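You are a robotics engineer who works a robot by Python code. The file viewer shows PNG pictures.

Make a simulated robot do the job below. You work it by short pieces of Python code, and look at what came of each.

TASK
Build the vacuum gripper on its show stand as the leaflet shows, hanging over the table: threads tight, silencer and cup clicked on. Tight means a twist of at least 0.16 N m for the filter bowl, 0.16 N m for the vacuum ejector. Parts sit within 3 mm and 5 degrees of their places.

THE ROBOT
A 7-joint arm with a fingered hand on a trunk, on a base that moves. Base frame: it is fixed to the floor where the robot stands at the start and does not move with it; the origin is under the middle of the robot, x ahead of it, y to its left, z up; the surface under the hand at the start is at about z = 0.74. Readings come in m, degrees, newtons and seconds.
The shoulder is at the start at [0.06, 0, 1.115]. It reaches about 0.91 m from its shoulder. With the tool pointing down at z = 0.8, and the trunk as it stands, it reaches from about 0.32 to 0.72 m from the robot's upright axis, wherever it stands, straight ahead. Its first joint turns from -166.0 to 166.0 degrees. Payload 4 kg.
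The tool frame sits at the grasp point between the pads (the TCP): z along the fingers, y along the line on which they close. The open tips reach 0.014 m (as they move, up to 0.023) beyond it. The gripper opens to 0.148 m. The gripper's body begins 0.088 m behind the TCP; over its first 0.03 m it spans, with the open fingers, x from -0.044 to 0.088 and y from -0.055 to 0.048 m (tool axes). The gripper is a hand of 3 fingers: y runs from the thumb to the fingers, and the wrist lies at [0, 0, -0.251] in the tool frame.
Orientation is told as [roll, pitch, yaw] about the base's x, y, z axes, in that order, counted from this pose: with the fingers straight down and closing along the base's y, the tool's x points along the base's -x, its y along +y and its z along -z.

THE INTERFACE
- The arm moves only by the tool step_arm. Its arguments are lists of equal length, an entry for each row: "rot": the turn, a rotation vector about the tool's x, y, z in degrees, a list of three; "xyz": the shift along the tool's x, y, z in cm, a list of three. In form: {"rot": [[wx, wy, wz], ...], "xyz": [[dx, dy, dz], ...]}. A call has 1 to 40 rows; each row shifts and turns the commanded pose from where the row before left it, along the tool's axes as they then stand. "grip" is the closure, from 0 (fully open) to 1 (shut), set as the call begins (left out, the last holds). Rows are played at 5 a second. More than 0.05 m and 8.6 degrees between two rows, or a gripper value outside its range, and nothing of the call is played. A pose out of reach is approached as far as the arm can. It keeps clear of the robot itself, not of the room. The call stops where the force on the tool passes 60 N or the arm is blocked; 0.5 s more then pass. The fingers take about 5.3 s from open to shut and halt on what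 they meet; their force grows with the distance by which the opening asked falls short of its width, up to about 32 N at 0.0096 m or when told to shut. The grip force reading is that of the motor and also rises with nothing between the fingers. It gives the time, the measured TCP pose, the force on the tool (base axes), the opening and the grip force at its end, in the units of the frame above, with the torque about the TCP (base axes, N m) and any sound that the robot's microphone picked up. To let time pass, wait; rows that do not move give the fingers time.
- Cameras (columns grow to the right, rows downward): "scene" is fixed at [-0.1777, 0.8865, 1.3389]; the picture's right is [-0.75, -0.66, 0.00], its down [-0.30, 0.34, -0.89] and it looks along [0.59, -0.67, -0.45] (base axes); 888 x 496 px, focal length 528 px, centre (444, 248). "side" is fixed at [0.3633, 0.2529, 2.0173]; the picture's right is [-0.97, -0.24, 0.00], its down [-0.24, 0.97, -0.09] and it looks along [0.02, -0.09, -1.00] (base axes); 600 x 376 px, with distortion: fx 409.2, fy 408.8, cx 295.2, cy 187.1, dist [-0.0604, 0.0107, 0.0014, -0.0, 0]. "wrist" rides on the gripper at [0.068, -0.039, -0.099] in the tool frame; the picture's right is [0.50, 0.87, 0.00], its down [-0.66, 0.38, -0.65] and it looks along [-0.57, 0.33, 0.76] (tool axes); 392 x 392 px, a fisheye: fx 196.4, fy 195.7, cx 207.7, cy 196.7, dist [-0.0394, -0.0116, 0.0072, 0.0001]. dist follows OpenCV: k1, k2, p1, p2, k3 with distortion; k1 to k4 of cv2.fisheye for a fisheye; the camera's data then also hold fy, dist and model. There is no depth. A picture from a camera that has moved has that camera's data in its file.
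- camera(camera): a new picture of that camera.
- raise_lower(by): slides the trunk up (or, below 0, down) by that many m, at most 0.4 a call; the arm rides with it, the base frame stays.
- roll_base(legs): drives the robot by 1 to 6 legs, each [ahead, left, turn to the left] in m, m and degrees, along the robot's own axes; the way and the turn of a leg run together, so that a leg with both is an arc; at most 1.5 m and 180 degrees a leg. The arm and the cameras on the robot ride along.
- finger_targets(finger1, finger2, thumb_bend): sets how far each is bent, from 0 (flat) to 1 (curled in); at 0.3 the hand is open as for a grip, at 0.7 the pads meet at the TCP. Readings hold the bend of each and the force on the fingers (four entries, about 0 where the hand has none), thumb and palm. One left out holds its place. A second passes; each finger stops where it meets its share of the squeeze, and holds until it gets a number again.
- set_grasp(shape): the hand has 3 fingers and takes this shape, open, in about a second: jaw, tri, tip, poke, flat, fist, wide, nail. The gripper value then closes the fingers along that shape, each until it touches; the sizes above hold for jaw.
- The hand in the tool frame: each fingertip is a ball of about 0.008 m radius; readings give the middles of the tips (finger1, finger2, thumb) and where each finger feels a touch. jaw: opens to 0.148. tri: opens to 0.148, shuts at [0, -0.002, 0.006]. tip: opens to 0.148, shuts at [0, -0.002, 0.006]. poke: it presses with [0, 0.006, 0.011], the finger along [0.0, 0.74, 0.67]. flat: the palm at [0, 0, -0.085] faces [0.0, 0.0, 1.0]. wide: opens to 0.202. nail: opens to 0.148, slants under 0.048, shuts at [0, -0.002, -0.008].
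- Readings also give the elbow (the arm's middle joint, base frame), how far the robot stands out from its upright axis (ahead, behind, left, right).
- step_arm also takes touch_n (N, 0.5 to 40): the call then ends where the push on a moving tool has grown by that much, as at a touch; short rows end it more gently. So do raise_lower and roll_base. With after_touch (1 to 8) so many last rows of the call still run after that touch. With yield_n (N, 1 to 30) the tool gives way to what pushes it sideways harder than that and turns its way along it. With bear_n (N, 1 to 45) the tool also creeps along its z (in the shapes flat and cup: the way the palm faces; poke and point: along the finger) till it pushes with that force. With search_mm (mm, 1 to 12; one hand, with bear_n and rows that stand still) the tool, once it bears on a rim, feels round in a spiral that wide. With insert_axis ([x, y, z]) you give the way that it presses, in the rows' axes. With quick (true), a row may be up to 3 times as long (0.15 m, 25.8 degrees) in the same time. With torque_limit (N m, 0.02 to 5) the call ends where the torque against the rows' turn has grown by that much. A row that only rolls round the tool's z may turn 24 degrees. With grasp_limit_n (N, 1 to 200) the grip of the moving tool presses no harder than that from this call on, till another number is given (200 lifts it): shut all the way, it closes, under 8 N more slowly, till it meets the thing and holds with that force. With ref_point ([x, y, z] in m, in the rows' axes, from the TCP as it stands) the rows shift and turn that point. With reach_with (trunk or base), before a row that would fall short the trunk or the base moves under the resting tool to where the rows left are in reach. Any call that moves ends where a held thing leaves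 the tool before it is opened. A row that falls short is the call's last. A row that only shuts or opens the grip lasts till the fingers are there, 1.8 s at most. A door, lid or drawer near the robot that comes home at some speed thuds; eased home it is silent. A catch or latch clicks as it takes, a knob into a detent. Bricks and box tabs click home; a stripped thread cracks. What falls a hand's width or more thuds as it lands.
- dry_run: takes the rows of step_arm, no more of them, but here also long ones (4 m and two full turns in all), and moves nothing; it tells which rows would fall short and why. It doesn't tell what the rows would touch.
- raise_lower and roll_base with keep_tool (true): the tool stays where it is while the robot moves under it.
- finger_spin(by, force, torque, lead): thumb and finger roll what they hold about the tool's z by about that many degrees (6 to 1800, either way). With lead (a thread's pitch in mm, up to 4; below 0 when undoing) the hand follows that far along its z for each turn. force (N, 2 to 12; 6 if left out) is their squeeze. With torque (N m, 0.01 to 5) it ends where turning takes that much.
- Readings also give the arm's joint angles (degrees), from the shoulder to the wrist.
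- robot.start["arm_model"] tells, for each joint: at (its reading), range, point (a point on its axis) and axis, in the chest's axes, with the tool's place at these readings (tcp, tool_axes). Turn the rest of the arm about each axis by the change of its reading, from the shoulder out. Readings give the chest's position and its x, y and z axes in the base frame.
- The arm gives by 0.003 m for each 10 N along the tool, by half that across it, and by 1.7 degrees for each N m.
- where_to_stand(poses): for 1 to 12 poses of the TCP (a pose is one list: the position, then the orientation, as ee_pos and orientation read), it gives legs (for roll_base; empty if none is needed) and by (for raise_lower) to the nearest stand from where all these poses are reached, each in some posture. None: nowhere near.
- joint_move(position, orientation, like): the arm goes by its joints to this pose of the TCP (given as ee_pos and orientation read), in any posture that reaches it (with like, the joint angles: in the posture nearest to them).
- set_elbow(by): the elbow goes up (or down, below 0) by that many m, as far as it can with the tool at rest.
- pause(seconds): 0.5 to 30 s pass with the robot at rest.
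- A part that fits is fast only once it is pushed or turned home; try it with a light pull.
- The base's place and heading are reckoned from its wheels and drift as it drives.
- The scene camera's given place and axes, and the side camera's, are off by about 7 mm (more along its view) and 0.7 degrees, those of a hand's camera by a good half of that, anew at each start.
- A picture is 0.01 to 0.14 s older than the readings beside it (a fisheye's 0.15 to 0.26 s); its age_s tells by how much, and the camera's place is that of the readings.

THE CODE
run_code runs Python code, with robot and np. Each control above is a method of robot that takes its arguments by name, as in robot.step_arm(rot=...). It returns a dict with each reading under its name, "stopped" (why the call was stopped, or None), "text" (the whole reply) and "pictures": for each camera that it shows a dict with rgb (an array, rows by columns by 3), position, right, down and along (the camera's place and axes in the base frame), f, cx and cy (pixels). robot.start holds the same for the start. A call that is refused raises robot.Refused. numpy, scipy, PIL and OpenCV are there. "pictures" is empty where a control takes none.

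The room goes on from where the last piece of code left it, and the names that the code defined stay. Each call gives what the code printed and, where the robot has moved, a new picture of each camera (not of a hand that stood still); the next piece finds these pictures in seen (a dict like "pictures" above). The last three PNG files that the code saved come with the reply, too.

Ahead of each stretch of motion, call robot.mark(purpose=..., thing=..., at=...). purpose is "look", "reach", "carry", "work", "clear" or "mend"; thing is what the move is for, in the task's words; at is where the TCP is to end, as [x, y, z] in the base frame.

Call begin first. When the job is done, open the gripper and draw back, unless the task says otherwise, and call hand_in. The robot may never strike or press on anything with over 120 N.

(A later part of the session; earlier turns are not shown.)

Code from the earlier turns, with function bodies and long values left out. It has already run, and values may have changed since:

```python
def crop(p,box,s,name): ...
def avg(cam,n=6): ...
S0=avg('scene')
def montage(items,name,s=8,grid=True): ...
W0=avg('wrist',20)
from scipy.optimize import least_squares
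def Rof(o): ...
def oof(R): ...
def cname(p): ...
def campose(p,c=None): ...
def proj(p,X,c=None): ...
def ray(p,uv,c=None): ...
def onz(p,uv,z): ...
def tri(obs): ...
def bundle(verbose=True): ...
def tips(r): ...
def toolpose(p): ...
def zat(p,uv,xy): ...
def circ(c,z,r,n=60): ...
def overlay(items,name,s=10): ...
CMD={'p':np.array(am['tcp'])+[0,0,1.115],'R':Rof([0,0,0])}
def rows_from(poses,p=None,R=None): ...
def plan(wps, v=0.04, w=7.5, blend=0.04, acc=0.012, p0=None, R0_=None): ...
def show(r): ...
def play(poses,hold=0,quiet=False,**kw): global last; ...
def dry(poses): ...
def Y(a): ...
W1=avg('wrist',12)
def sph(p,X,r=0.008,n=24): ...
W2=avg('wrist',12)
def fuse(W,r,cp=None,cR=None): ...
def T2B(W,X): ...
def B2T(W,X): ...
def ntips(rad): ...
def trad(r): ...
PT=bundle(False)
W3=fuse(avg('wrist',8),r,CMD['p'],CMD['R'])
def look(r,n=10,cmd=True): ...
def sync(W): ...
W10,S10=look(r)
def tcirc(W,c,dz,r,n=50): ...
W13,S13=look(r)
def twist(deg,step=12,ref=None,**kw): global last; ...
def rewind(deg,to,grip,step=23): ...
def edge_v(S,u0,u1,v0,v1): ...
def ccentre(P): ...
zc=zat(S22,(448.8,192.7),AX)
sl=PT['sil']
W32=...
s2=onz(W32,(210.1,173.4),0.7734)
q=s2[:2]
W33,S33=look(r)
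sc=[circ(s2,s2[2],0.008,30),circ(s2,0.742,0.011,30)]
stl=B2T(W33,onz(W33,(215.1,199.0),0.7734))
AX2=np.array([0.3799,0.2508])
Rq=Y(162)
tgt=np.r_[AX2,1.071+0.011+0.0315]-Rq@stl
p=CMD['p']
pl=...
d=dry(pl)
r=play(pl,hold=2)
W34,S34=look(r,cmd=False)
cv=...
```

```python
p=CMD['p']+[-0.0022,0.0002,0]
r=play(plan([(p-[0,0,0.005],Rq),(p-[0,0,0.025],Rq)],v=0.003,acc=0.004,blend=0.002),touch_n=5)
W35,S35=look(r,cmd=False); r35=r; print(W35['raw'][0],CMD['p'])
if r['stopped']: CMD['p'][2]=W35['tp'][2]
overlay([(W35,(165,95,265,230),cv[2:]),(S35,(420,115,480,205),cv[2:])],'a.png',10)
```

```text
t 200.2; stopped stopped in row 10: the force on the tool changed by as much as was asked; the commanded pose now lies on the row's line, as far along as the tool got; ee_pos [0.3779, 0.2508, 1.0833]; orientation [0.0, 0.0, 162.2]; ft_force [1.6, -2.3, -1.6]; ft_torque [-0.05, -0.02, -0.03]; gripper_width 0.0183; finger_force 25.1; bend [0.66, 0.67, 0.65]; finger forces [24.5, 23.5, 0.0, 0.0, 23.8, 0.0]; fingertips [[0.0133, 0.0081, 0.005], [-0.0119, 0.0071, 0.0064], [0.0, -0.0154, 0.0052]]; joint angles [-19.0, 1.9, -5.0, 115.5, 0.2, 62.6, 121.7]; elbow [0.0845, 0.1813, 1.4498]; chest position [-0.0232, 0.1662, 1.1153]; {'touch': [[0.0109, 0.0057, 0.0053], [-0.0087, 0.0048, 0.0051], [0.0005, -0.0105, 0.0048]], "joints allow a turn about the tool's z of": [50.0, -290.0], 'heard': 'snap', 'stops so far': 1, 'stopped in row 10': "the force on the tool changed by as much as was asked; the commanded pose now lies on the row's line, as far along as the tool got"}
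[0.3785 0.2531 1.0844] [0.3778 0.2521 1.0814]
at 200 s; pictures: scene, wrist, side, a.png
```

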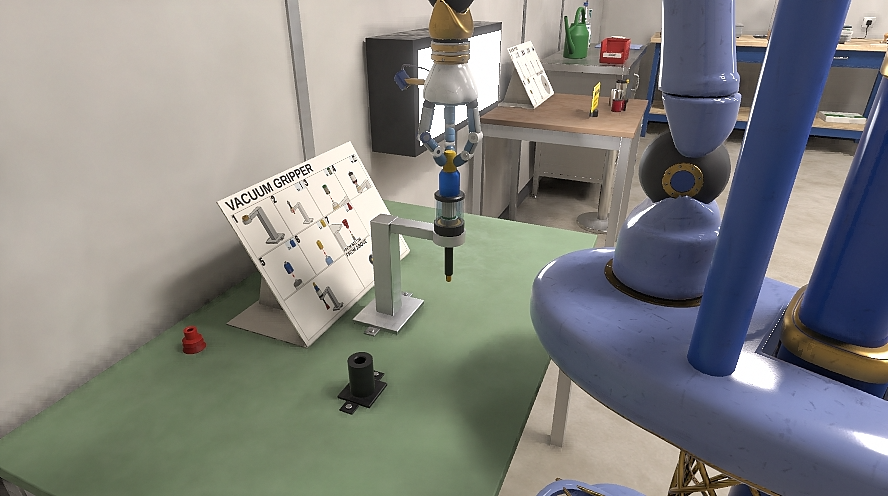

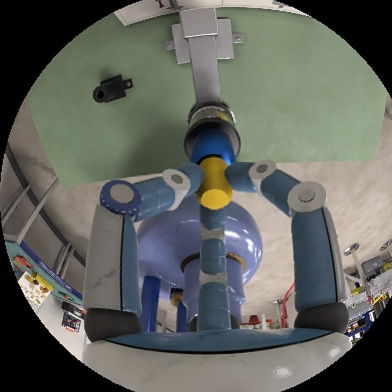

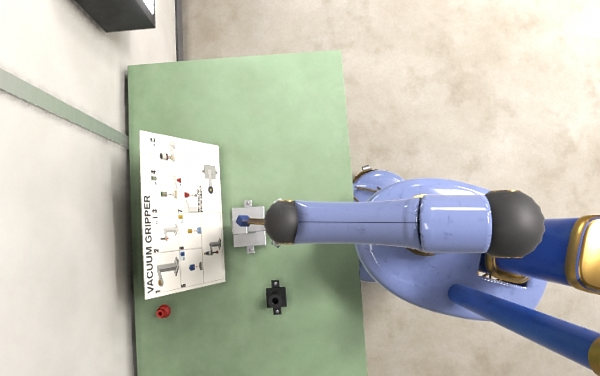

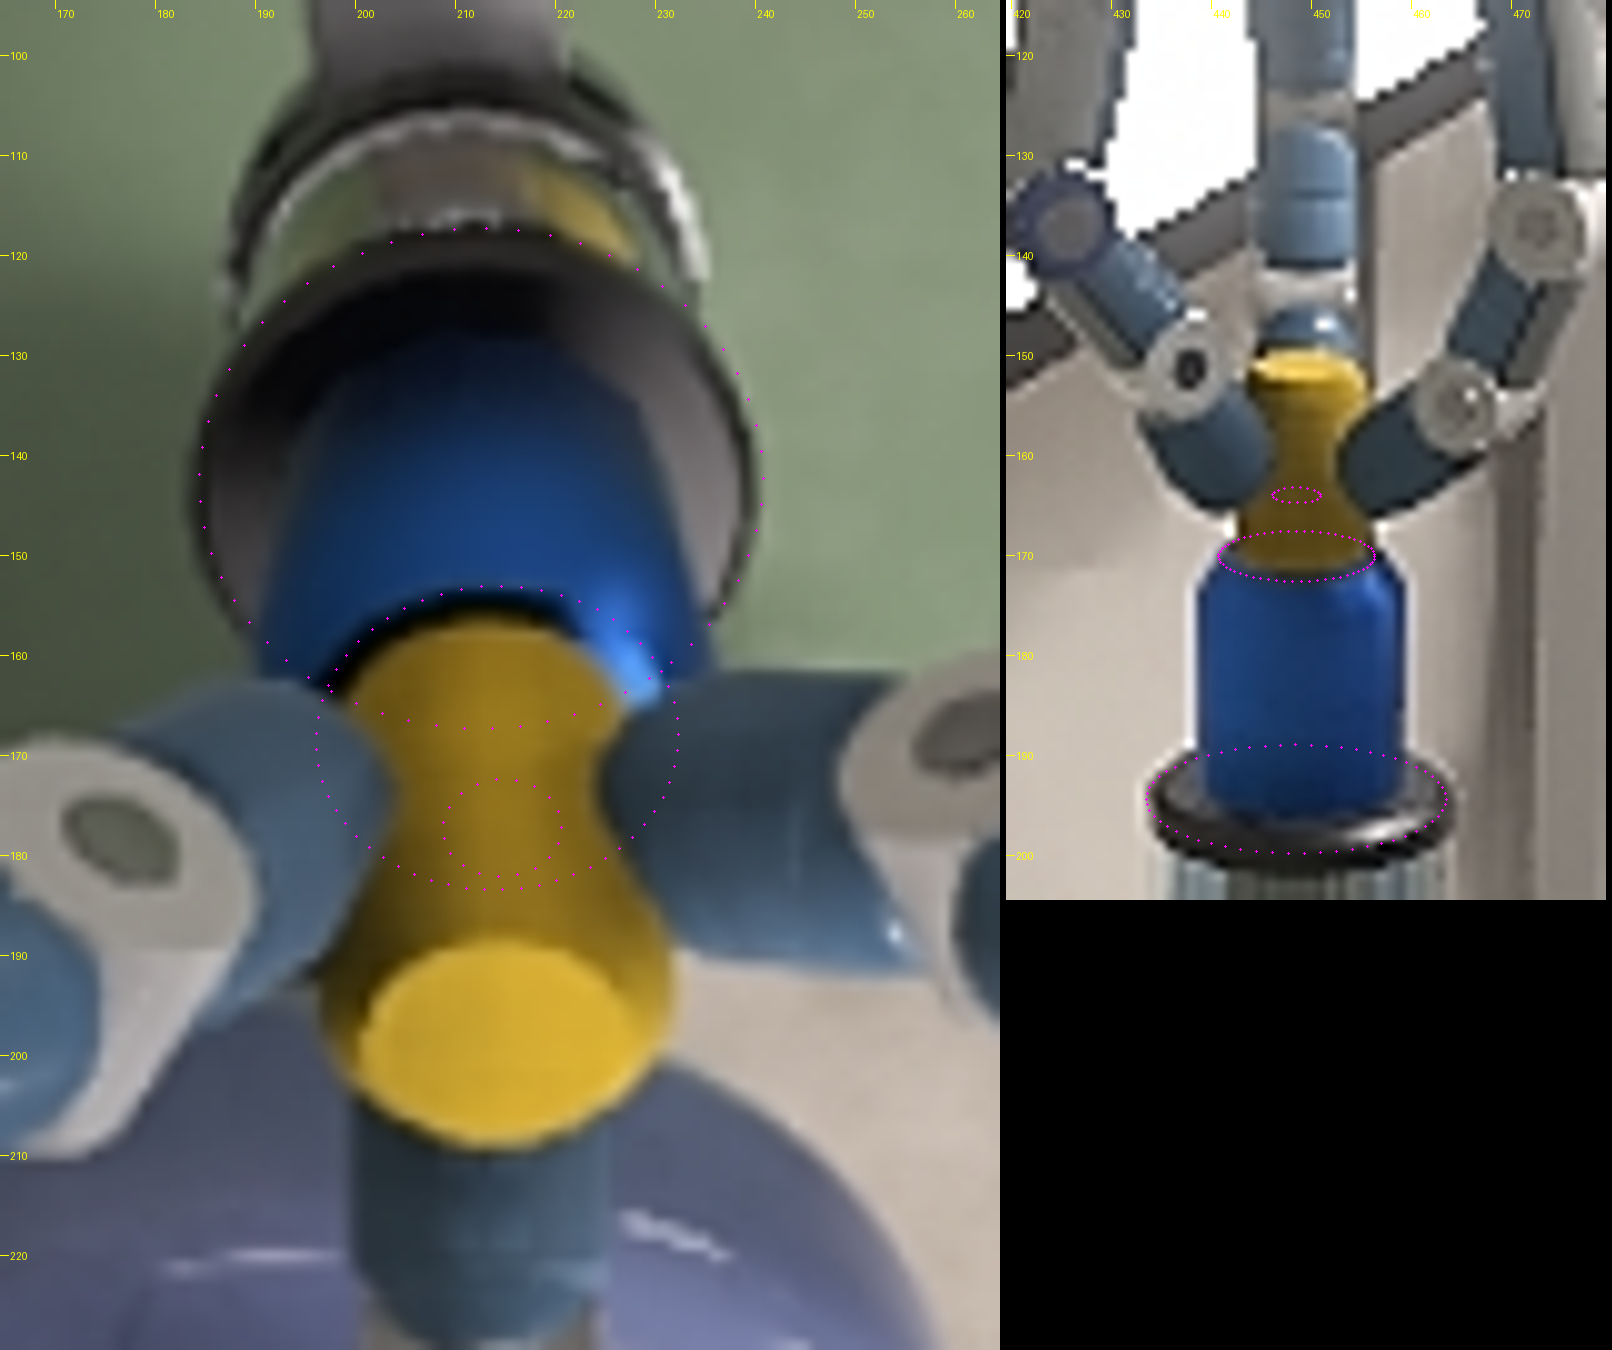

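```python
p=CMD['p']+[0.0004,-0.0004,0]
robot.mark(purpose='work',thing='silencer',at=p.tolist())
r=play([(p-[0,0,0.0015],Rq),(p-[0,0,0.003],Rq)],hold=2)
r=play([(p-[0,0,0.001],Rq),(p+[0,0,0.001],Rq)],hold=2)
```

```text
t 201.1; stopped None; ee_pos [0.378, 0.2507, 1.0829]; orientation [-0.1, 0.0, 162.2]; ft_force [-0.3, -1.5, 6.2]; ft_torque [-0.02, -0.01, -0.01]; gripper_width 0.0185; finger_force 25.2; bend [0.66, 0.67, 0.65]; finger forces [24.3, 24.6, 0.1, 0.1, 25.0, 0.0]; fingertips [[0.0138, 0.0081, 0.0055], [-0.0119, 0.0071, 0.0064], [0.0, -0.0154, 0.0052]]; joint angles [-18.9, 2.0, -5.0, 115.5, 0.3, 62.4, 121.5]; elbow [0.0845, 0.1813, 1.4498]; chest position [-0.0238, 0.1663, 1.1155]; {'mean force': [0.01, -1.13, 5.57], 'touch': [[0.0112, 0.005, 0.0054], [-0.0075, 0.0057, 0.0051], [0.0001, -0.0113, 0.005]], "joints allow a turn about the tool's z of": [50.0, -290.0], 'stops so far': 1}
t 202.0; stopped None; ee_pos [0.3778, 0.2506, 1.0833]; orientation [0.0, -0.1, 162.2]; ft_force [0.8, -1.7, -3.0]; ft_torque [-0.04, -0.02, -0.01]; gripper_width 0.0185; finger_force 24.6; bend [0.66, 0.67, 0.65]; finger forces [24.2, 22.4, 0.1, 0.0, 23.6, 0.0]; fingertips [[0.015, 0.0073, 0.0053], [-0.0119, 0.0071, 0.0064], [0.0, -0.0154, 0.0052]]; joint angles [-18.9, 1.9, -5.0, 115.5, 0.3, 62.6, 121.6]; elbow [0.0845, 0.1813, 1.4498]; chest position [-0.0233, 0.1663, 1.1153]; {'mean force': [0.79, -1.39, -1.62], 'touch': [[0.0111, 0.0051, 0.0048], [-0.0073, 0.0048, 0.0052], [-0.0002, -0.0105, 0.0051]], "joints allow a turn about the tool's z of": [50.0, -290.0], 'stops so far': 1}
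at 202 s; pictures: scene, wrist, side
```

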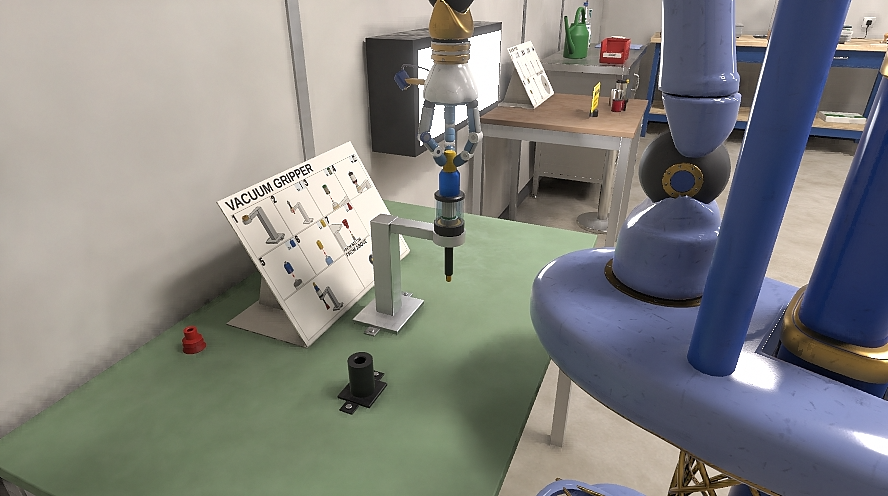

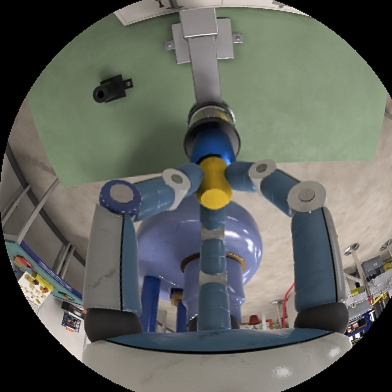

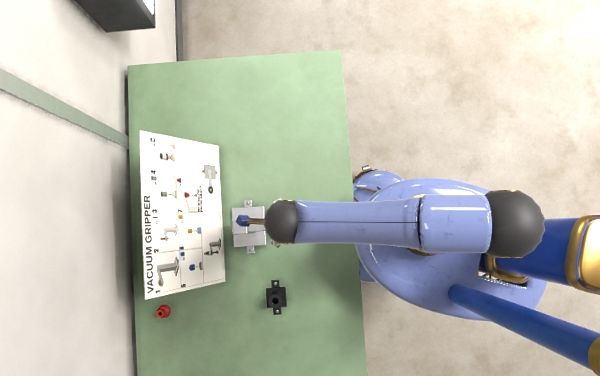

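```python
obs=[(W0,81.8,(76,191),(87.2,141.7)),(W1,59.5,(69,190),(114,153.5)),(W13,44.8,(79,189),(132,160.5)),(W2,35,(91.5,189),(147,166.4)),(W3,19.9,(115,191.5),(170,175)),(W10,12.3,(128,194),(181.5,179.7))]
def tray(W,uv):
    t,d=ray(W,uv); return B2T(W,t),d@W['tR']
for w1,w2 in [(0.0095,0.0085),(0.0115,0.0095)]:
  for W,dd,a,b_ in obs:
    t,d=tray(W,a); A=t+d*(w1-t[0])/d[0]; t,d=tray(W,b_); B=t+d*(w2-t[0])/d[0]
    print(dd,(A[1:]*1000).round(1),(B[1:]*1000).round(1),round(np.linalg.norm((A-B)[1:])*1000,1),round(np.linalg.norm(B[1:]*1000-[-dd,6]),1))
cu=PT['cup']; print(cu)
prof=[(0.782,0.011),(0.768,0.011),(0.765,0.0175),(0.755,0.016),(0.743,0.020)]
cc_=[circ(cu,z,r_,40) for z,r_ in prof]
overlay([(S0,(172,318,212,360),cc_),(S0,(172,318,212,360),[]),(W3,(62,212,100,254),[])],'a.png',15)
```

```text
81.8 [-64.6 -49.5] [-77.2 -17.5] 34.4 23.9
59.5 [-67.4 -50.6] [-61.  -17.6] 33.6 23.6
44.8 [-64.1 -48. ] [-51.1 -16.9] 33.7 23.8
35 [-59.7 -45.4] [-43.  -16.4] 33.4 23.8
19.9 [-50.8 -41.5] [-30.6 -15.2] 33.2 23.7
12.3 [-45.6 -39.9] [-24.2 -14.9] 32.9 24.0
81.8 [-63.8 -51.2] [-76.6 -18.9] 34.7 25.4
59.5 [-66.5 -52.2] [-60.6 -19. ] 33.7 25.0
44.8 [-63.3 -49.7] [-50.9 -18.3] 33.8 25.1
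35 [-59.  -47.2] [-43.  -17.8] 33.5 25.1
19.9 [-50.5 -43.5] [-30.8 -16.6] 33.3 25.1
12.3 [-45.5 -41.9] [-24.5 -16.3] 33.1 25.4
[0.6901 0.6053 0.7821]
at 202 s; pictures: a.png
```

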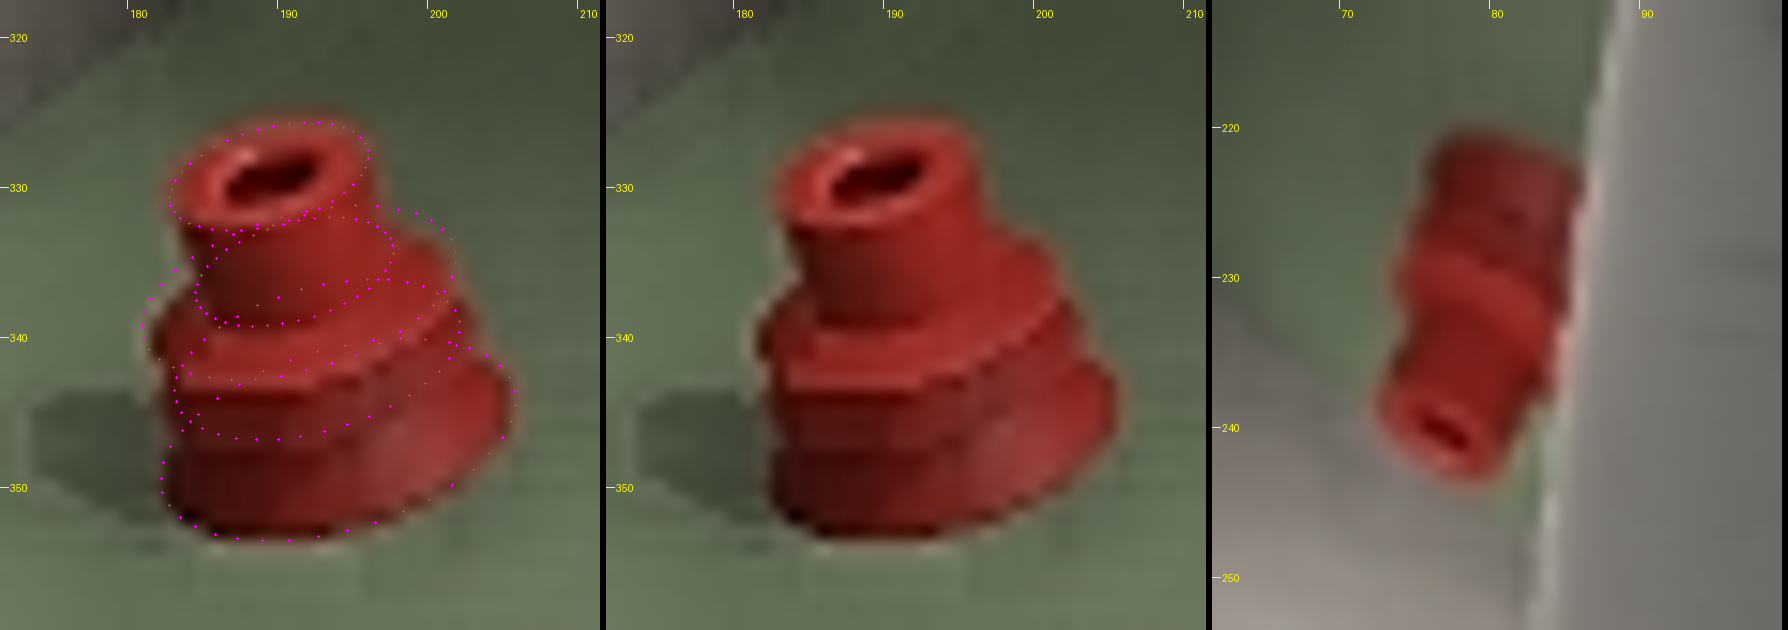

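```python
def Rtilt(phi,th):
    ph,t=np.radians([phi,th]); f=np.array([np.cos(ph),np.sin(ph),0]); k=np.array([0,0,1.])
    z=np.sin(t)*f-np.cos(t)*k; u=np.cos(t)*f+np.sin(t)*k
    return np.array([np.cross(u,z),u,z]).T
PIN=np.array([0,0.0095,0.0058])
Rc=Rtilt(10,52); gp=np.r_[cu[:2],0.775]-Rc@PIN; print(gp,oof(Rc),'wrist',gp-0.251*Rc[:,2])
p=CMD['p']
pre=gp+np.array([-0.045,-0.005,0.075])
pl=plan([((p[0],p[1],1.15),Y(165)),((0.45,0.50,1.10),Rtilt(-30,20)),((0.57,0.59,0.93),Rtilt(10,50)),(pre,Rc),(gp,Rc)],blend=[0.03,0.1,0.04,0.02],w=8.3)
d=dry(pl)
Rs_=Rtilt(80,52); sp=np.r_[AX2,0.825]-Rs_@PIN
pl2=plan([(gp+[0,0,0.05],Rc),((0.52,0.56,0.93),Rtilt(20,52))],p0=gp,R0_=Rc)
print(oof(Rs_),sp)
print(robot.where_to_stand(poses=[list(gp)+list(oof(Rc)),list(sp)+list(oof(Rs_))])['text'])
print('table left',onz(W1,(235,268),0.742),onz(W1,(369.5,176),0.742))
```

```text
[0.6798 0.6035 0.7711] [ 52.  -0. -80.] wrist [0.485  0.5691 0.9256]
25 every row is in reach
fingertips at the last pose, as now bent (base frame): [[0.686, 0.62, 0.774], [0.69, 0.594, 0.773], [0.674, 0.603, 0.756]]
[ 52.   0. -10.] [0.3781 0.2405 0.8211]
legs: [[0.075, 0.075, 0.0]]
by: 0.0
table left [0.673  0.9184 0.742 ] [0.0189 0.7113 0.742 ]
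at 202 s; pictures: scene, wrist, side
```

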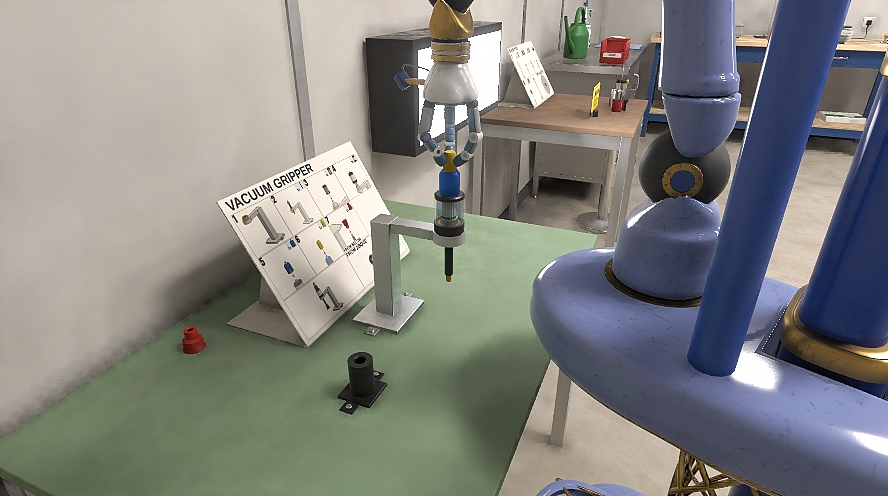

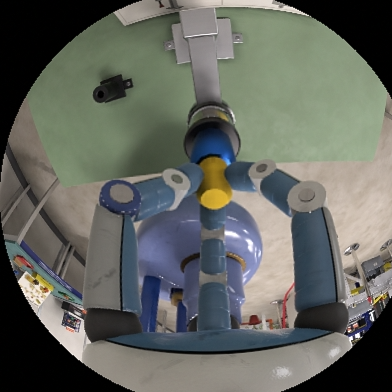

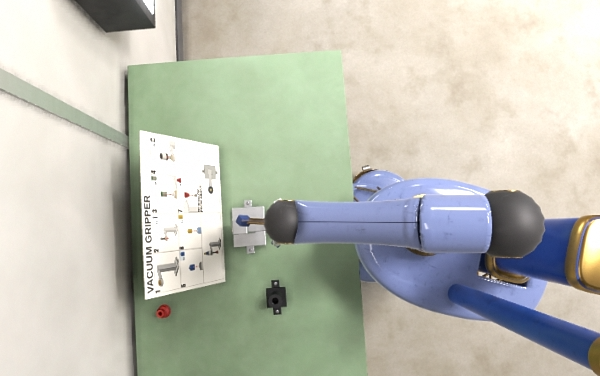

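```python
robot.mark(purpose='clear',thing='silencer',at=[p[0],p[1],1.14])
r=play([],hold=1,grip=0.74,quiet=True)
robot.mark(purpose='reach',thing='cup',at=gp.tolist())
pl=plan([((p[0],p[1],1.16),Y(168)),((0.45,0.50,1.10),Rtilt(-30,20)),((0.57,0.585,0.93),Rtilt(10,50))],blend=[0.035,0.1],w=8.3)
r=play(pl,grip=0.64)
W36,S36=look(r,cmd=False); print(W36['raw'][0],CMD['p'],oof(W36['tR']))
overlay([(S36,(415,135,485,295),[])],'a.png',6)
```

```text
t 208.2; stopped None; ee_pos [0.5699, 0.5834, 0.9292]; orientation [50.0, 0.1, -80.1]; ft_force [-1.3, 0.1, 0.0]; ft_torque [-0.01, 0.04, -0.02]; gripper_width 0.0538; finger_force 0.1; bend [0.56, 0.56, 0.55]; finger forces [0.0, 0.0, 0.0, 0.1, 0.1, 0.0]; fingertips [[0.0302, 0.0167, 0.0064], [-0.0292, 0.0184, 0.0052], [-0.0004, -0.0356, 0.0061]]; joint angles [-57.8, 49.2, -13.6, 90.7, -86.9, 20.8, 121.6]; elbow [0.1924, 0.3969, 1.3099]; chest position [-0.0235, 0.1666, 1.1154]; {"joints allow a turn about the tool's z of": [190.0, -290.0], 'stops so far': 1}
[0.5695 0.5854 0.9307] [0.57  0.585 0.93 ] [ 49.9332   0.116  -80.1215]
at 208 s; pictures: scene, wrist, side, a.png
```

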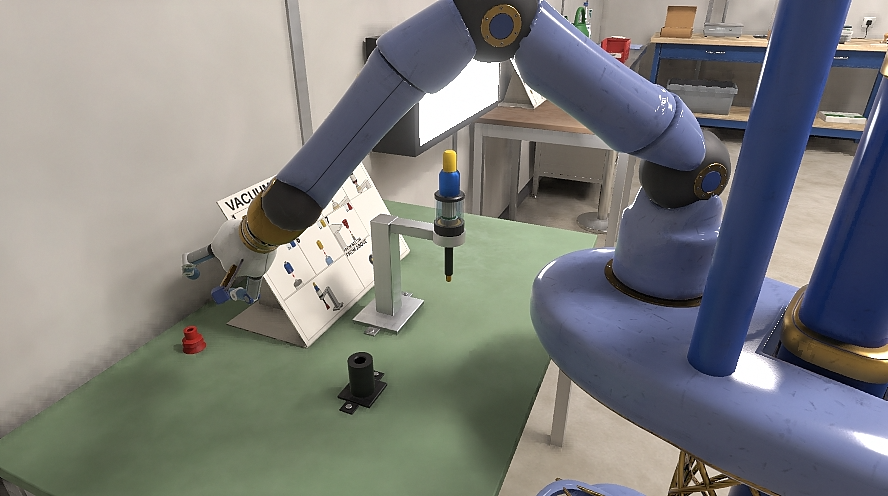

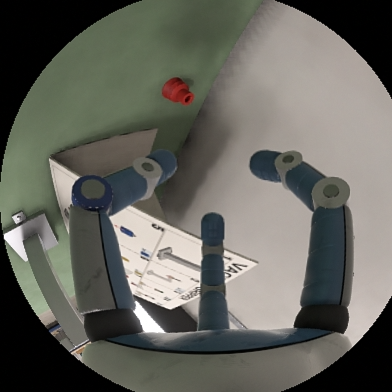

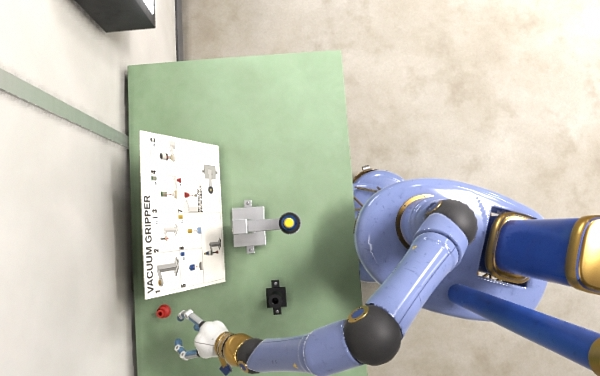

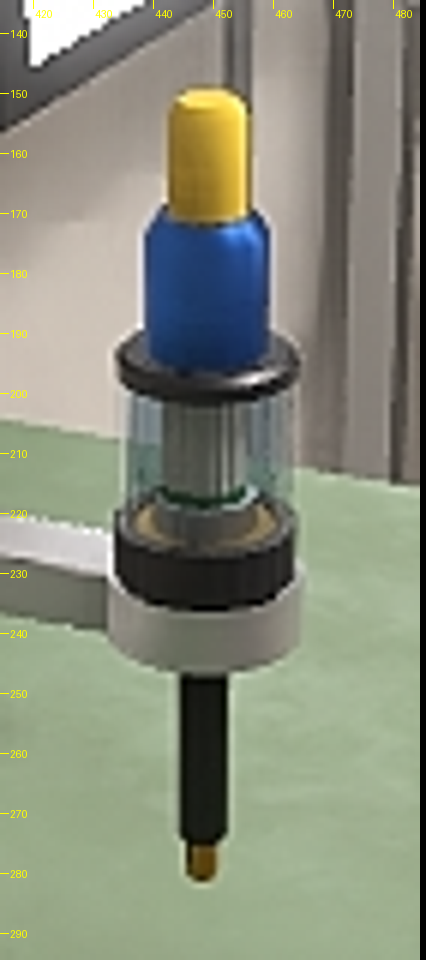

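```python
r=robot.finger_targets(thumb_bend=1.0); last=r; show(r)
W37,S37=look(r); T37=avg('side',3)
cc_=[circ(cu,z,r_,40) for z,r_ in [(0.782,0.011),(0.763,0.0167),(0.743,0.020)]]
overlay([(W37,(60,60,360,340),cc_)],'a.png',4)
overlay([(S37,(170,210,290,360),[]),(T37,(150,295,250,376),[])],'b.png',7)
```

```text
t 209.5; stopped None; ee_pos [0.5698, 0.5834, 0.9292]; orientation [50.0, 0.1, -80.1]; ft_force [-0.2, -0.2, 0.5]; ft_torque [0.01, 0.0, -0.02]; gripper_width 0.0323; finger_force 0.1; bend [0.56, 0.56, 0.99]; finger forces [0.0, 0.0, 0.0, 0.0, 0.0, 0.0]; fingertips [[0.0302, 0.0167, 0.0064], [-0.0292, 0.0184, 0.0052], [0.0, 0.0238, -0.0297]]; joint angles [-57.8, 49.2, -13.6, 90.7, -86.9, 20.8, 121.6]; elbow [0.1924, 0.3969, 1.3099]; chest position [-0.0235, 0.1666, 1.1154]; {'mean force': [0.17, 0.19, -0.08], 'stops so far': 1}
at 209 s; pictures: scene, wrist, side, a.png, b.png
```

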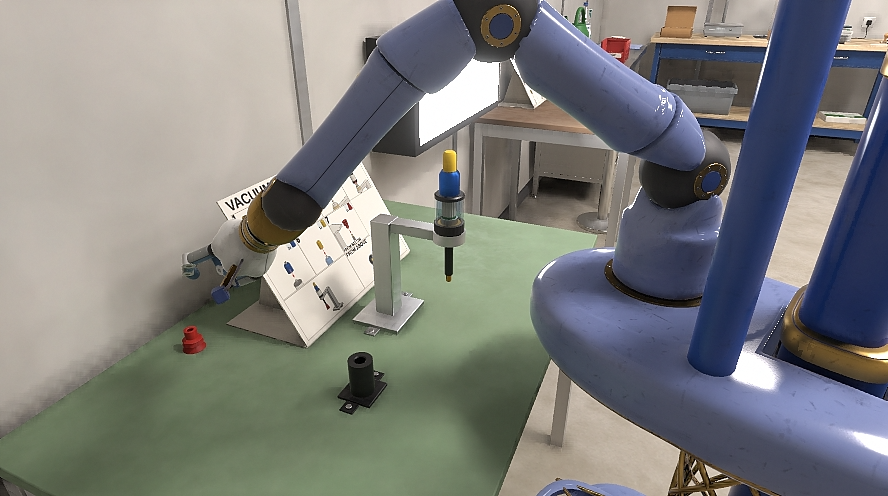

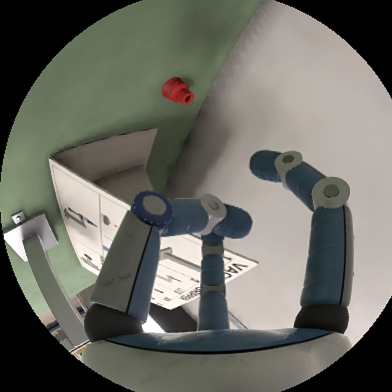

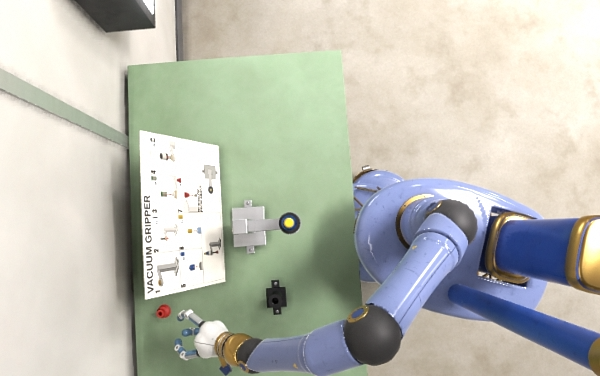

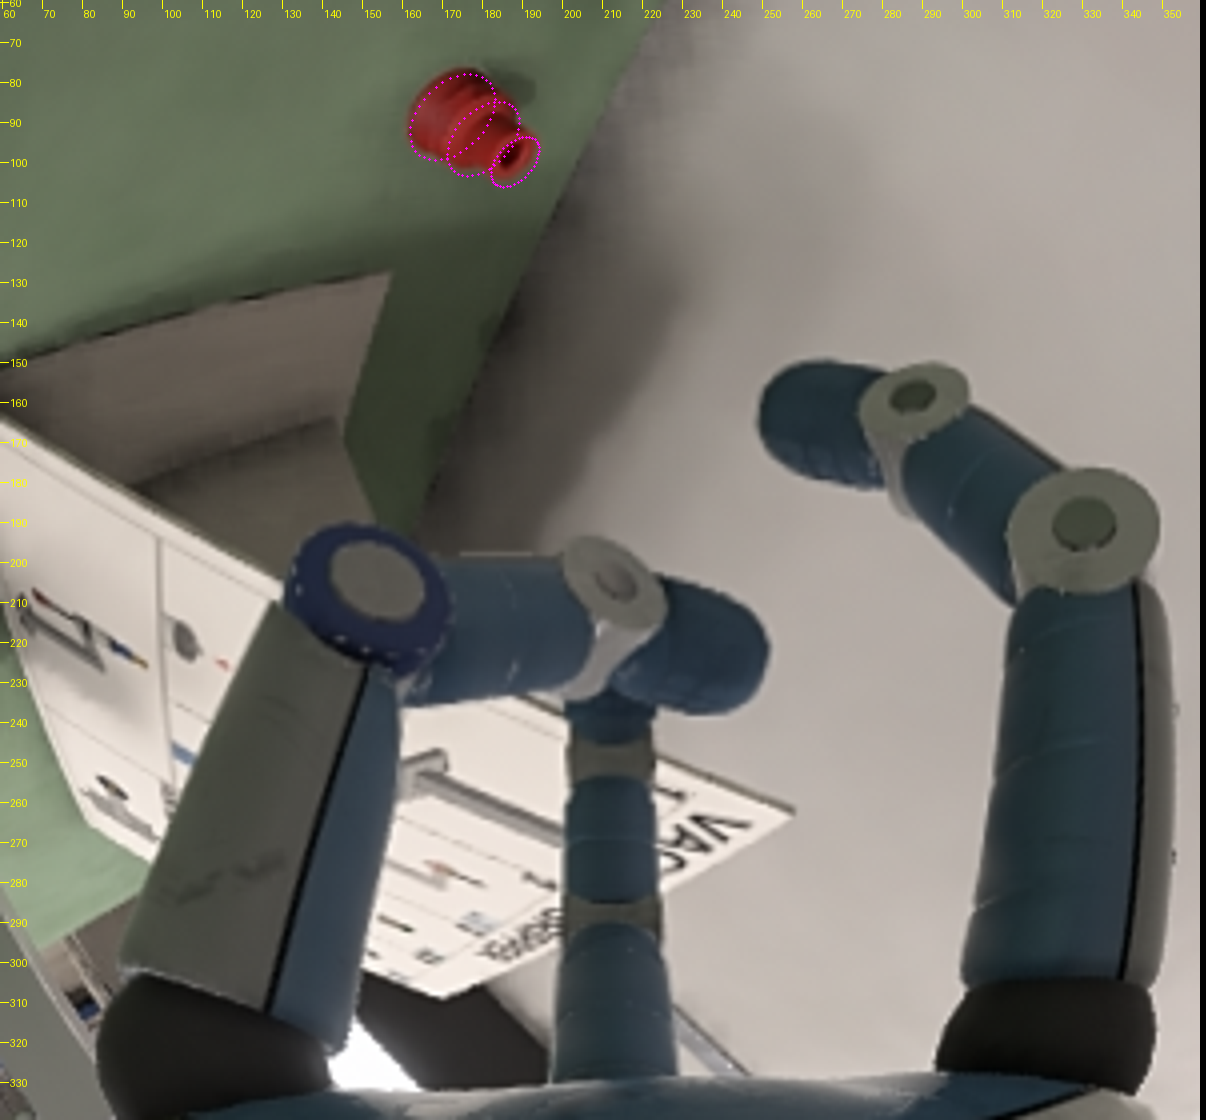

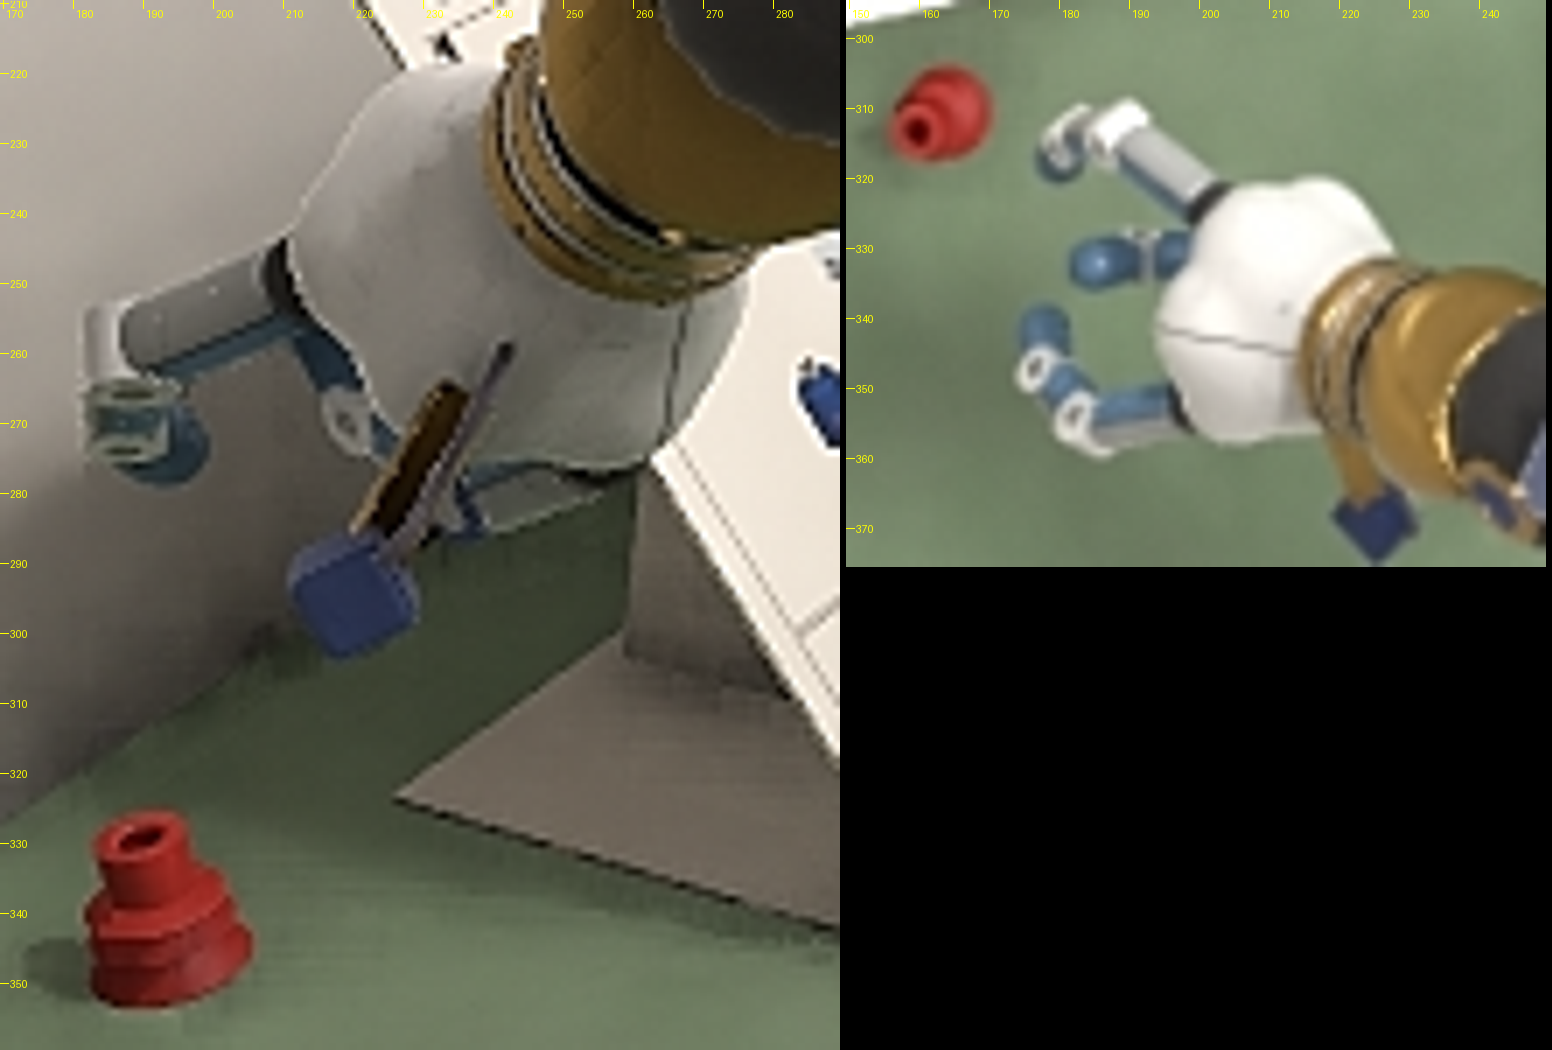

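```python
TH=59; Rc=Rtilt(10,TH); gp=np.r_[cu[:2]+[0,0.002],0.775]-Rc@PIN
fdir=np.array([np.cos(np.radians(10)),np.sin(np.radians(10)),0])
pre=gp-0.028*fdir+[0,0,0.022]
pl=plan([(pre-0.04*fdir+[0,0,0.04],Rc),(pre,Rc)],blend=0.04,v=0.035)
d=dry(pl+[(gp,Rc)])
r=play(pl,hold=2)
W38,S38=look(r); T38=avg('side',3); print(W38['raw'][0],CMD['p'],oof(W38['tR']))
overlay([(W38,(140,95,290,215),cc_),(S38,(165,290,260,370),[sph(S38,x) for x in T2B(W38,r['fingertips'])])],'a.png',7)
overlay([(T38,(148,290,215,345),[sph(T38,x) for x in T2B(W38,r['fingertips'])])],'b.png',12)
```

```text
9 every row is in reach
fingertips at the last pose, as now bent (base frame): [[0.688, 0.638, 0.781], [0.699, 0.58, 0.782], [0.666, 0.603, 0.806]]
t 211.6; stopped None; ee_pos [0.6513, 0.5998, 0.7947]; orientation [58.9, 0.2, -80.1]; ft_force [0.3, 0.7, 0.2]; ft_torque [-0.01, 0.02, 0.01]; gripper_width 0.0397; finger_force 0.1; bend [0.56, 0.56, 1.0]; finger forces [0.0, 0.0, 0.0, 0.0, 0.0, 0.1]; fingertips [[0.0302, 0.0167, 0.0064], [-0.0292, 0.0184, 0.0052], [0.0004, 0.0292, -0.0382]]; joint angles [-53.0, 78.4, -15.2, 64.3, -108.3, 24.6, 146.0]; elbow [0.2506, 0.4287, 1.1517]; chest position [-0.0235, 0.1666, 1.1154]; {'mean force': [0.04, 0.0, -0.26], "joints allow a turn about the tool's z of": [80.0, -360.0], 'stops so far': 1}
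[0.6513 0.6007 0.794 ] [0.6528 0.6007 0.7918] [ 58.9394   0.1177 -80.0932]
at 212 s; pictures: scene, wrist, side, a.png, b.png
```

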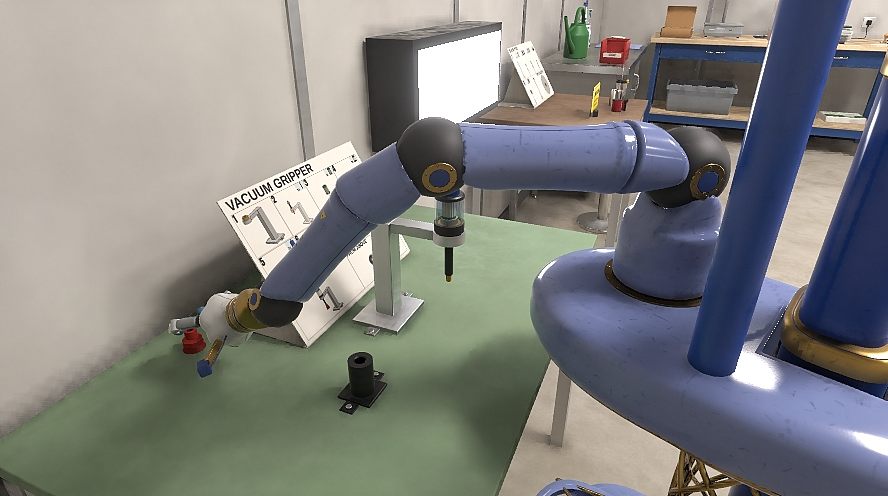

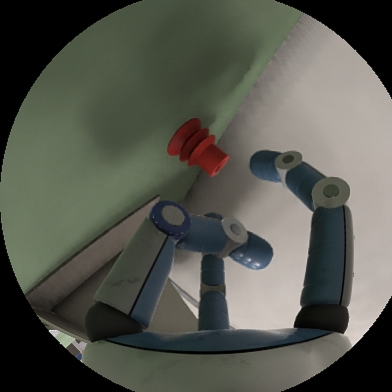

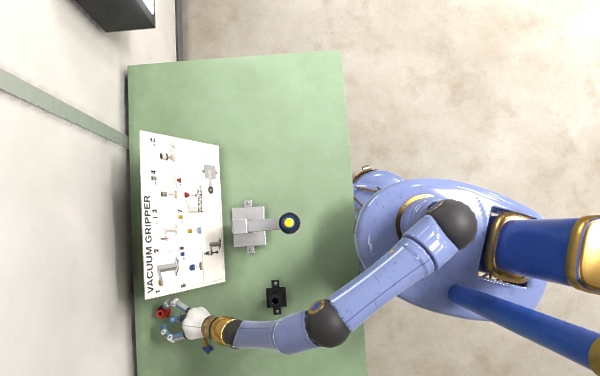

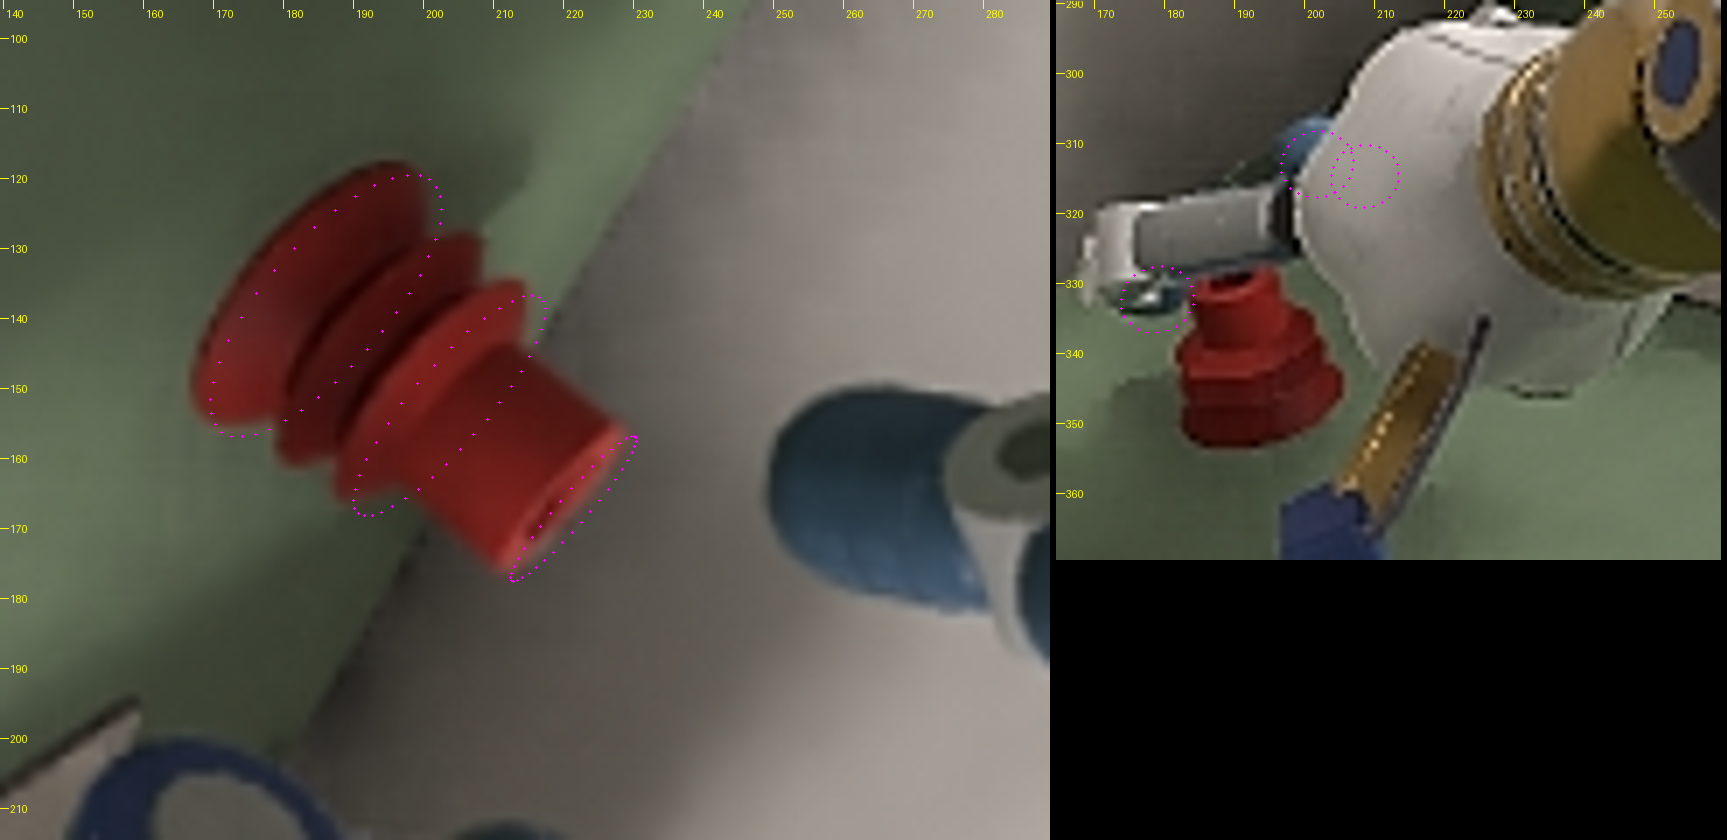

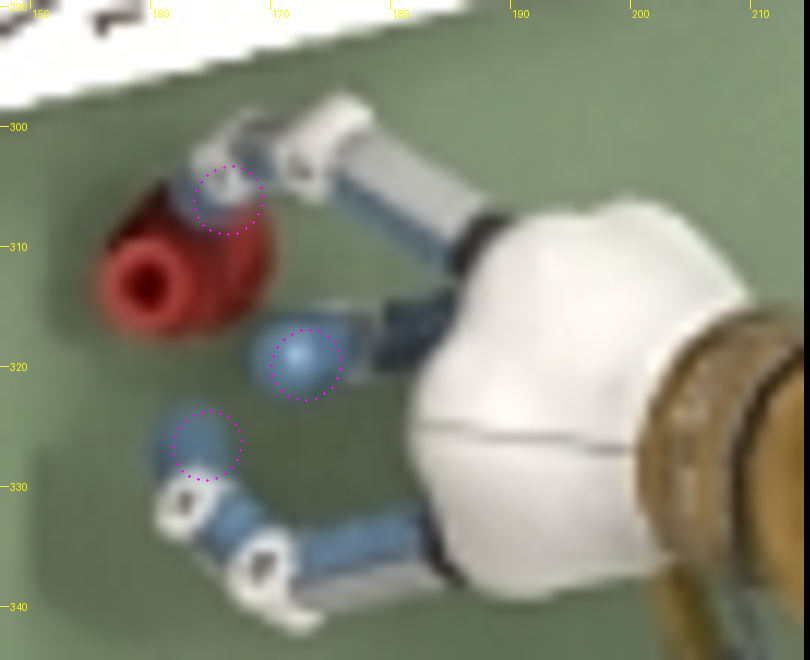

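```python
tp_old=T2B(W38,last['fingertips']); uv_obs=proj(T38,tp_old)+[-1.35,-0.5]
fuse(W38,last); r38=last
dT=(proj(T38,T2B(W38,last['fingertips']))-uv_obs).mean(0); print(dT)
def fit(obs,x0):
    s=least_squares(lambda X:np.concatenate([(proj(p,X)-np.array(uv))/sg for p,uv,sg in obs]),x0); 
    print(s.x,s.fun.round(1),np.sqrt(np.diag(np.linalg.inv(s.jac.T@s.jac)))*1000); return s.x
cu2=fit([(W38,(219.6,165.7),0.5),(W37,(187.2,98.2),1.2),(T38,np.array([159.9,313.4])+dT,0.35)],cu)
print('rel',B2T(W38,cu2))
cc2=[circ(cu2,cu2[2]-dz,r_,40) for dz,r_ in [(0,0.011),(0.015,0.011),(0.020,0.0167),(0.0395,0.020)]]
overlay([(W38,(160,110,240,185),cc2),(W37,(150,65,205,115),cc2)],'a.png',12)
```

```text
[1.4046 0.5703]
[0.6858 0.6062 0.7818] [ 0.2 -0.2 -0.1  0.5  0.3 -0.3] [1.0133 0.435  0.4457]
rel [-0.0001  0.0073  0.0365]
at 212 s; pictures: a.png
```

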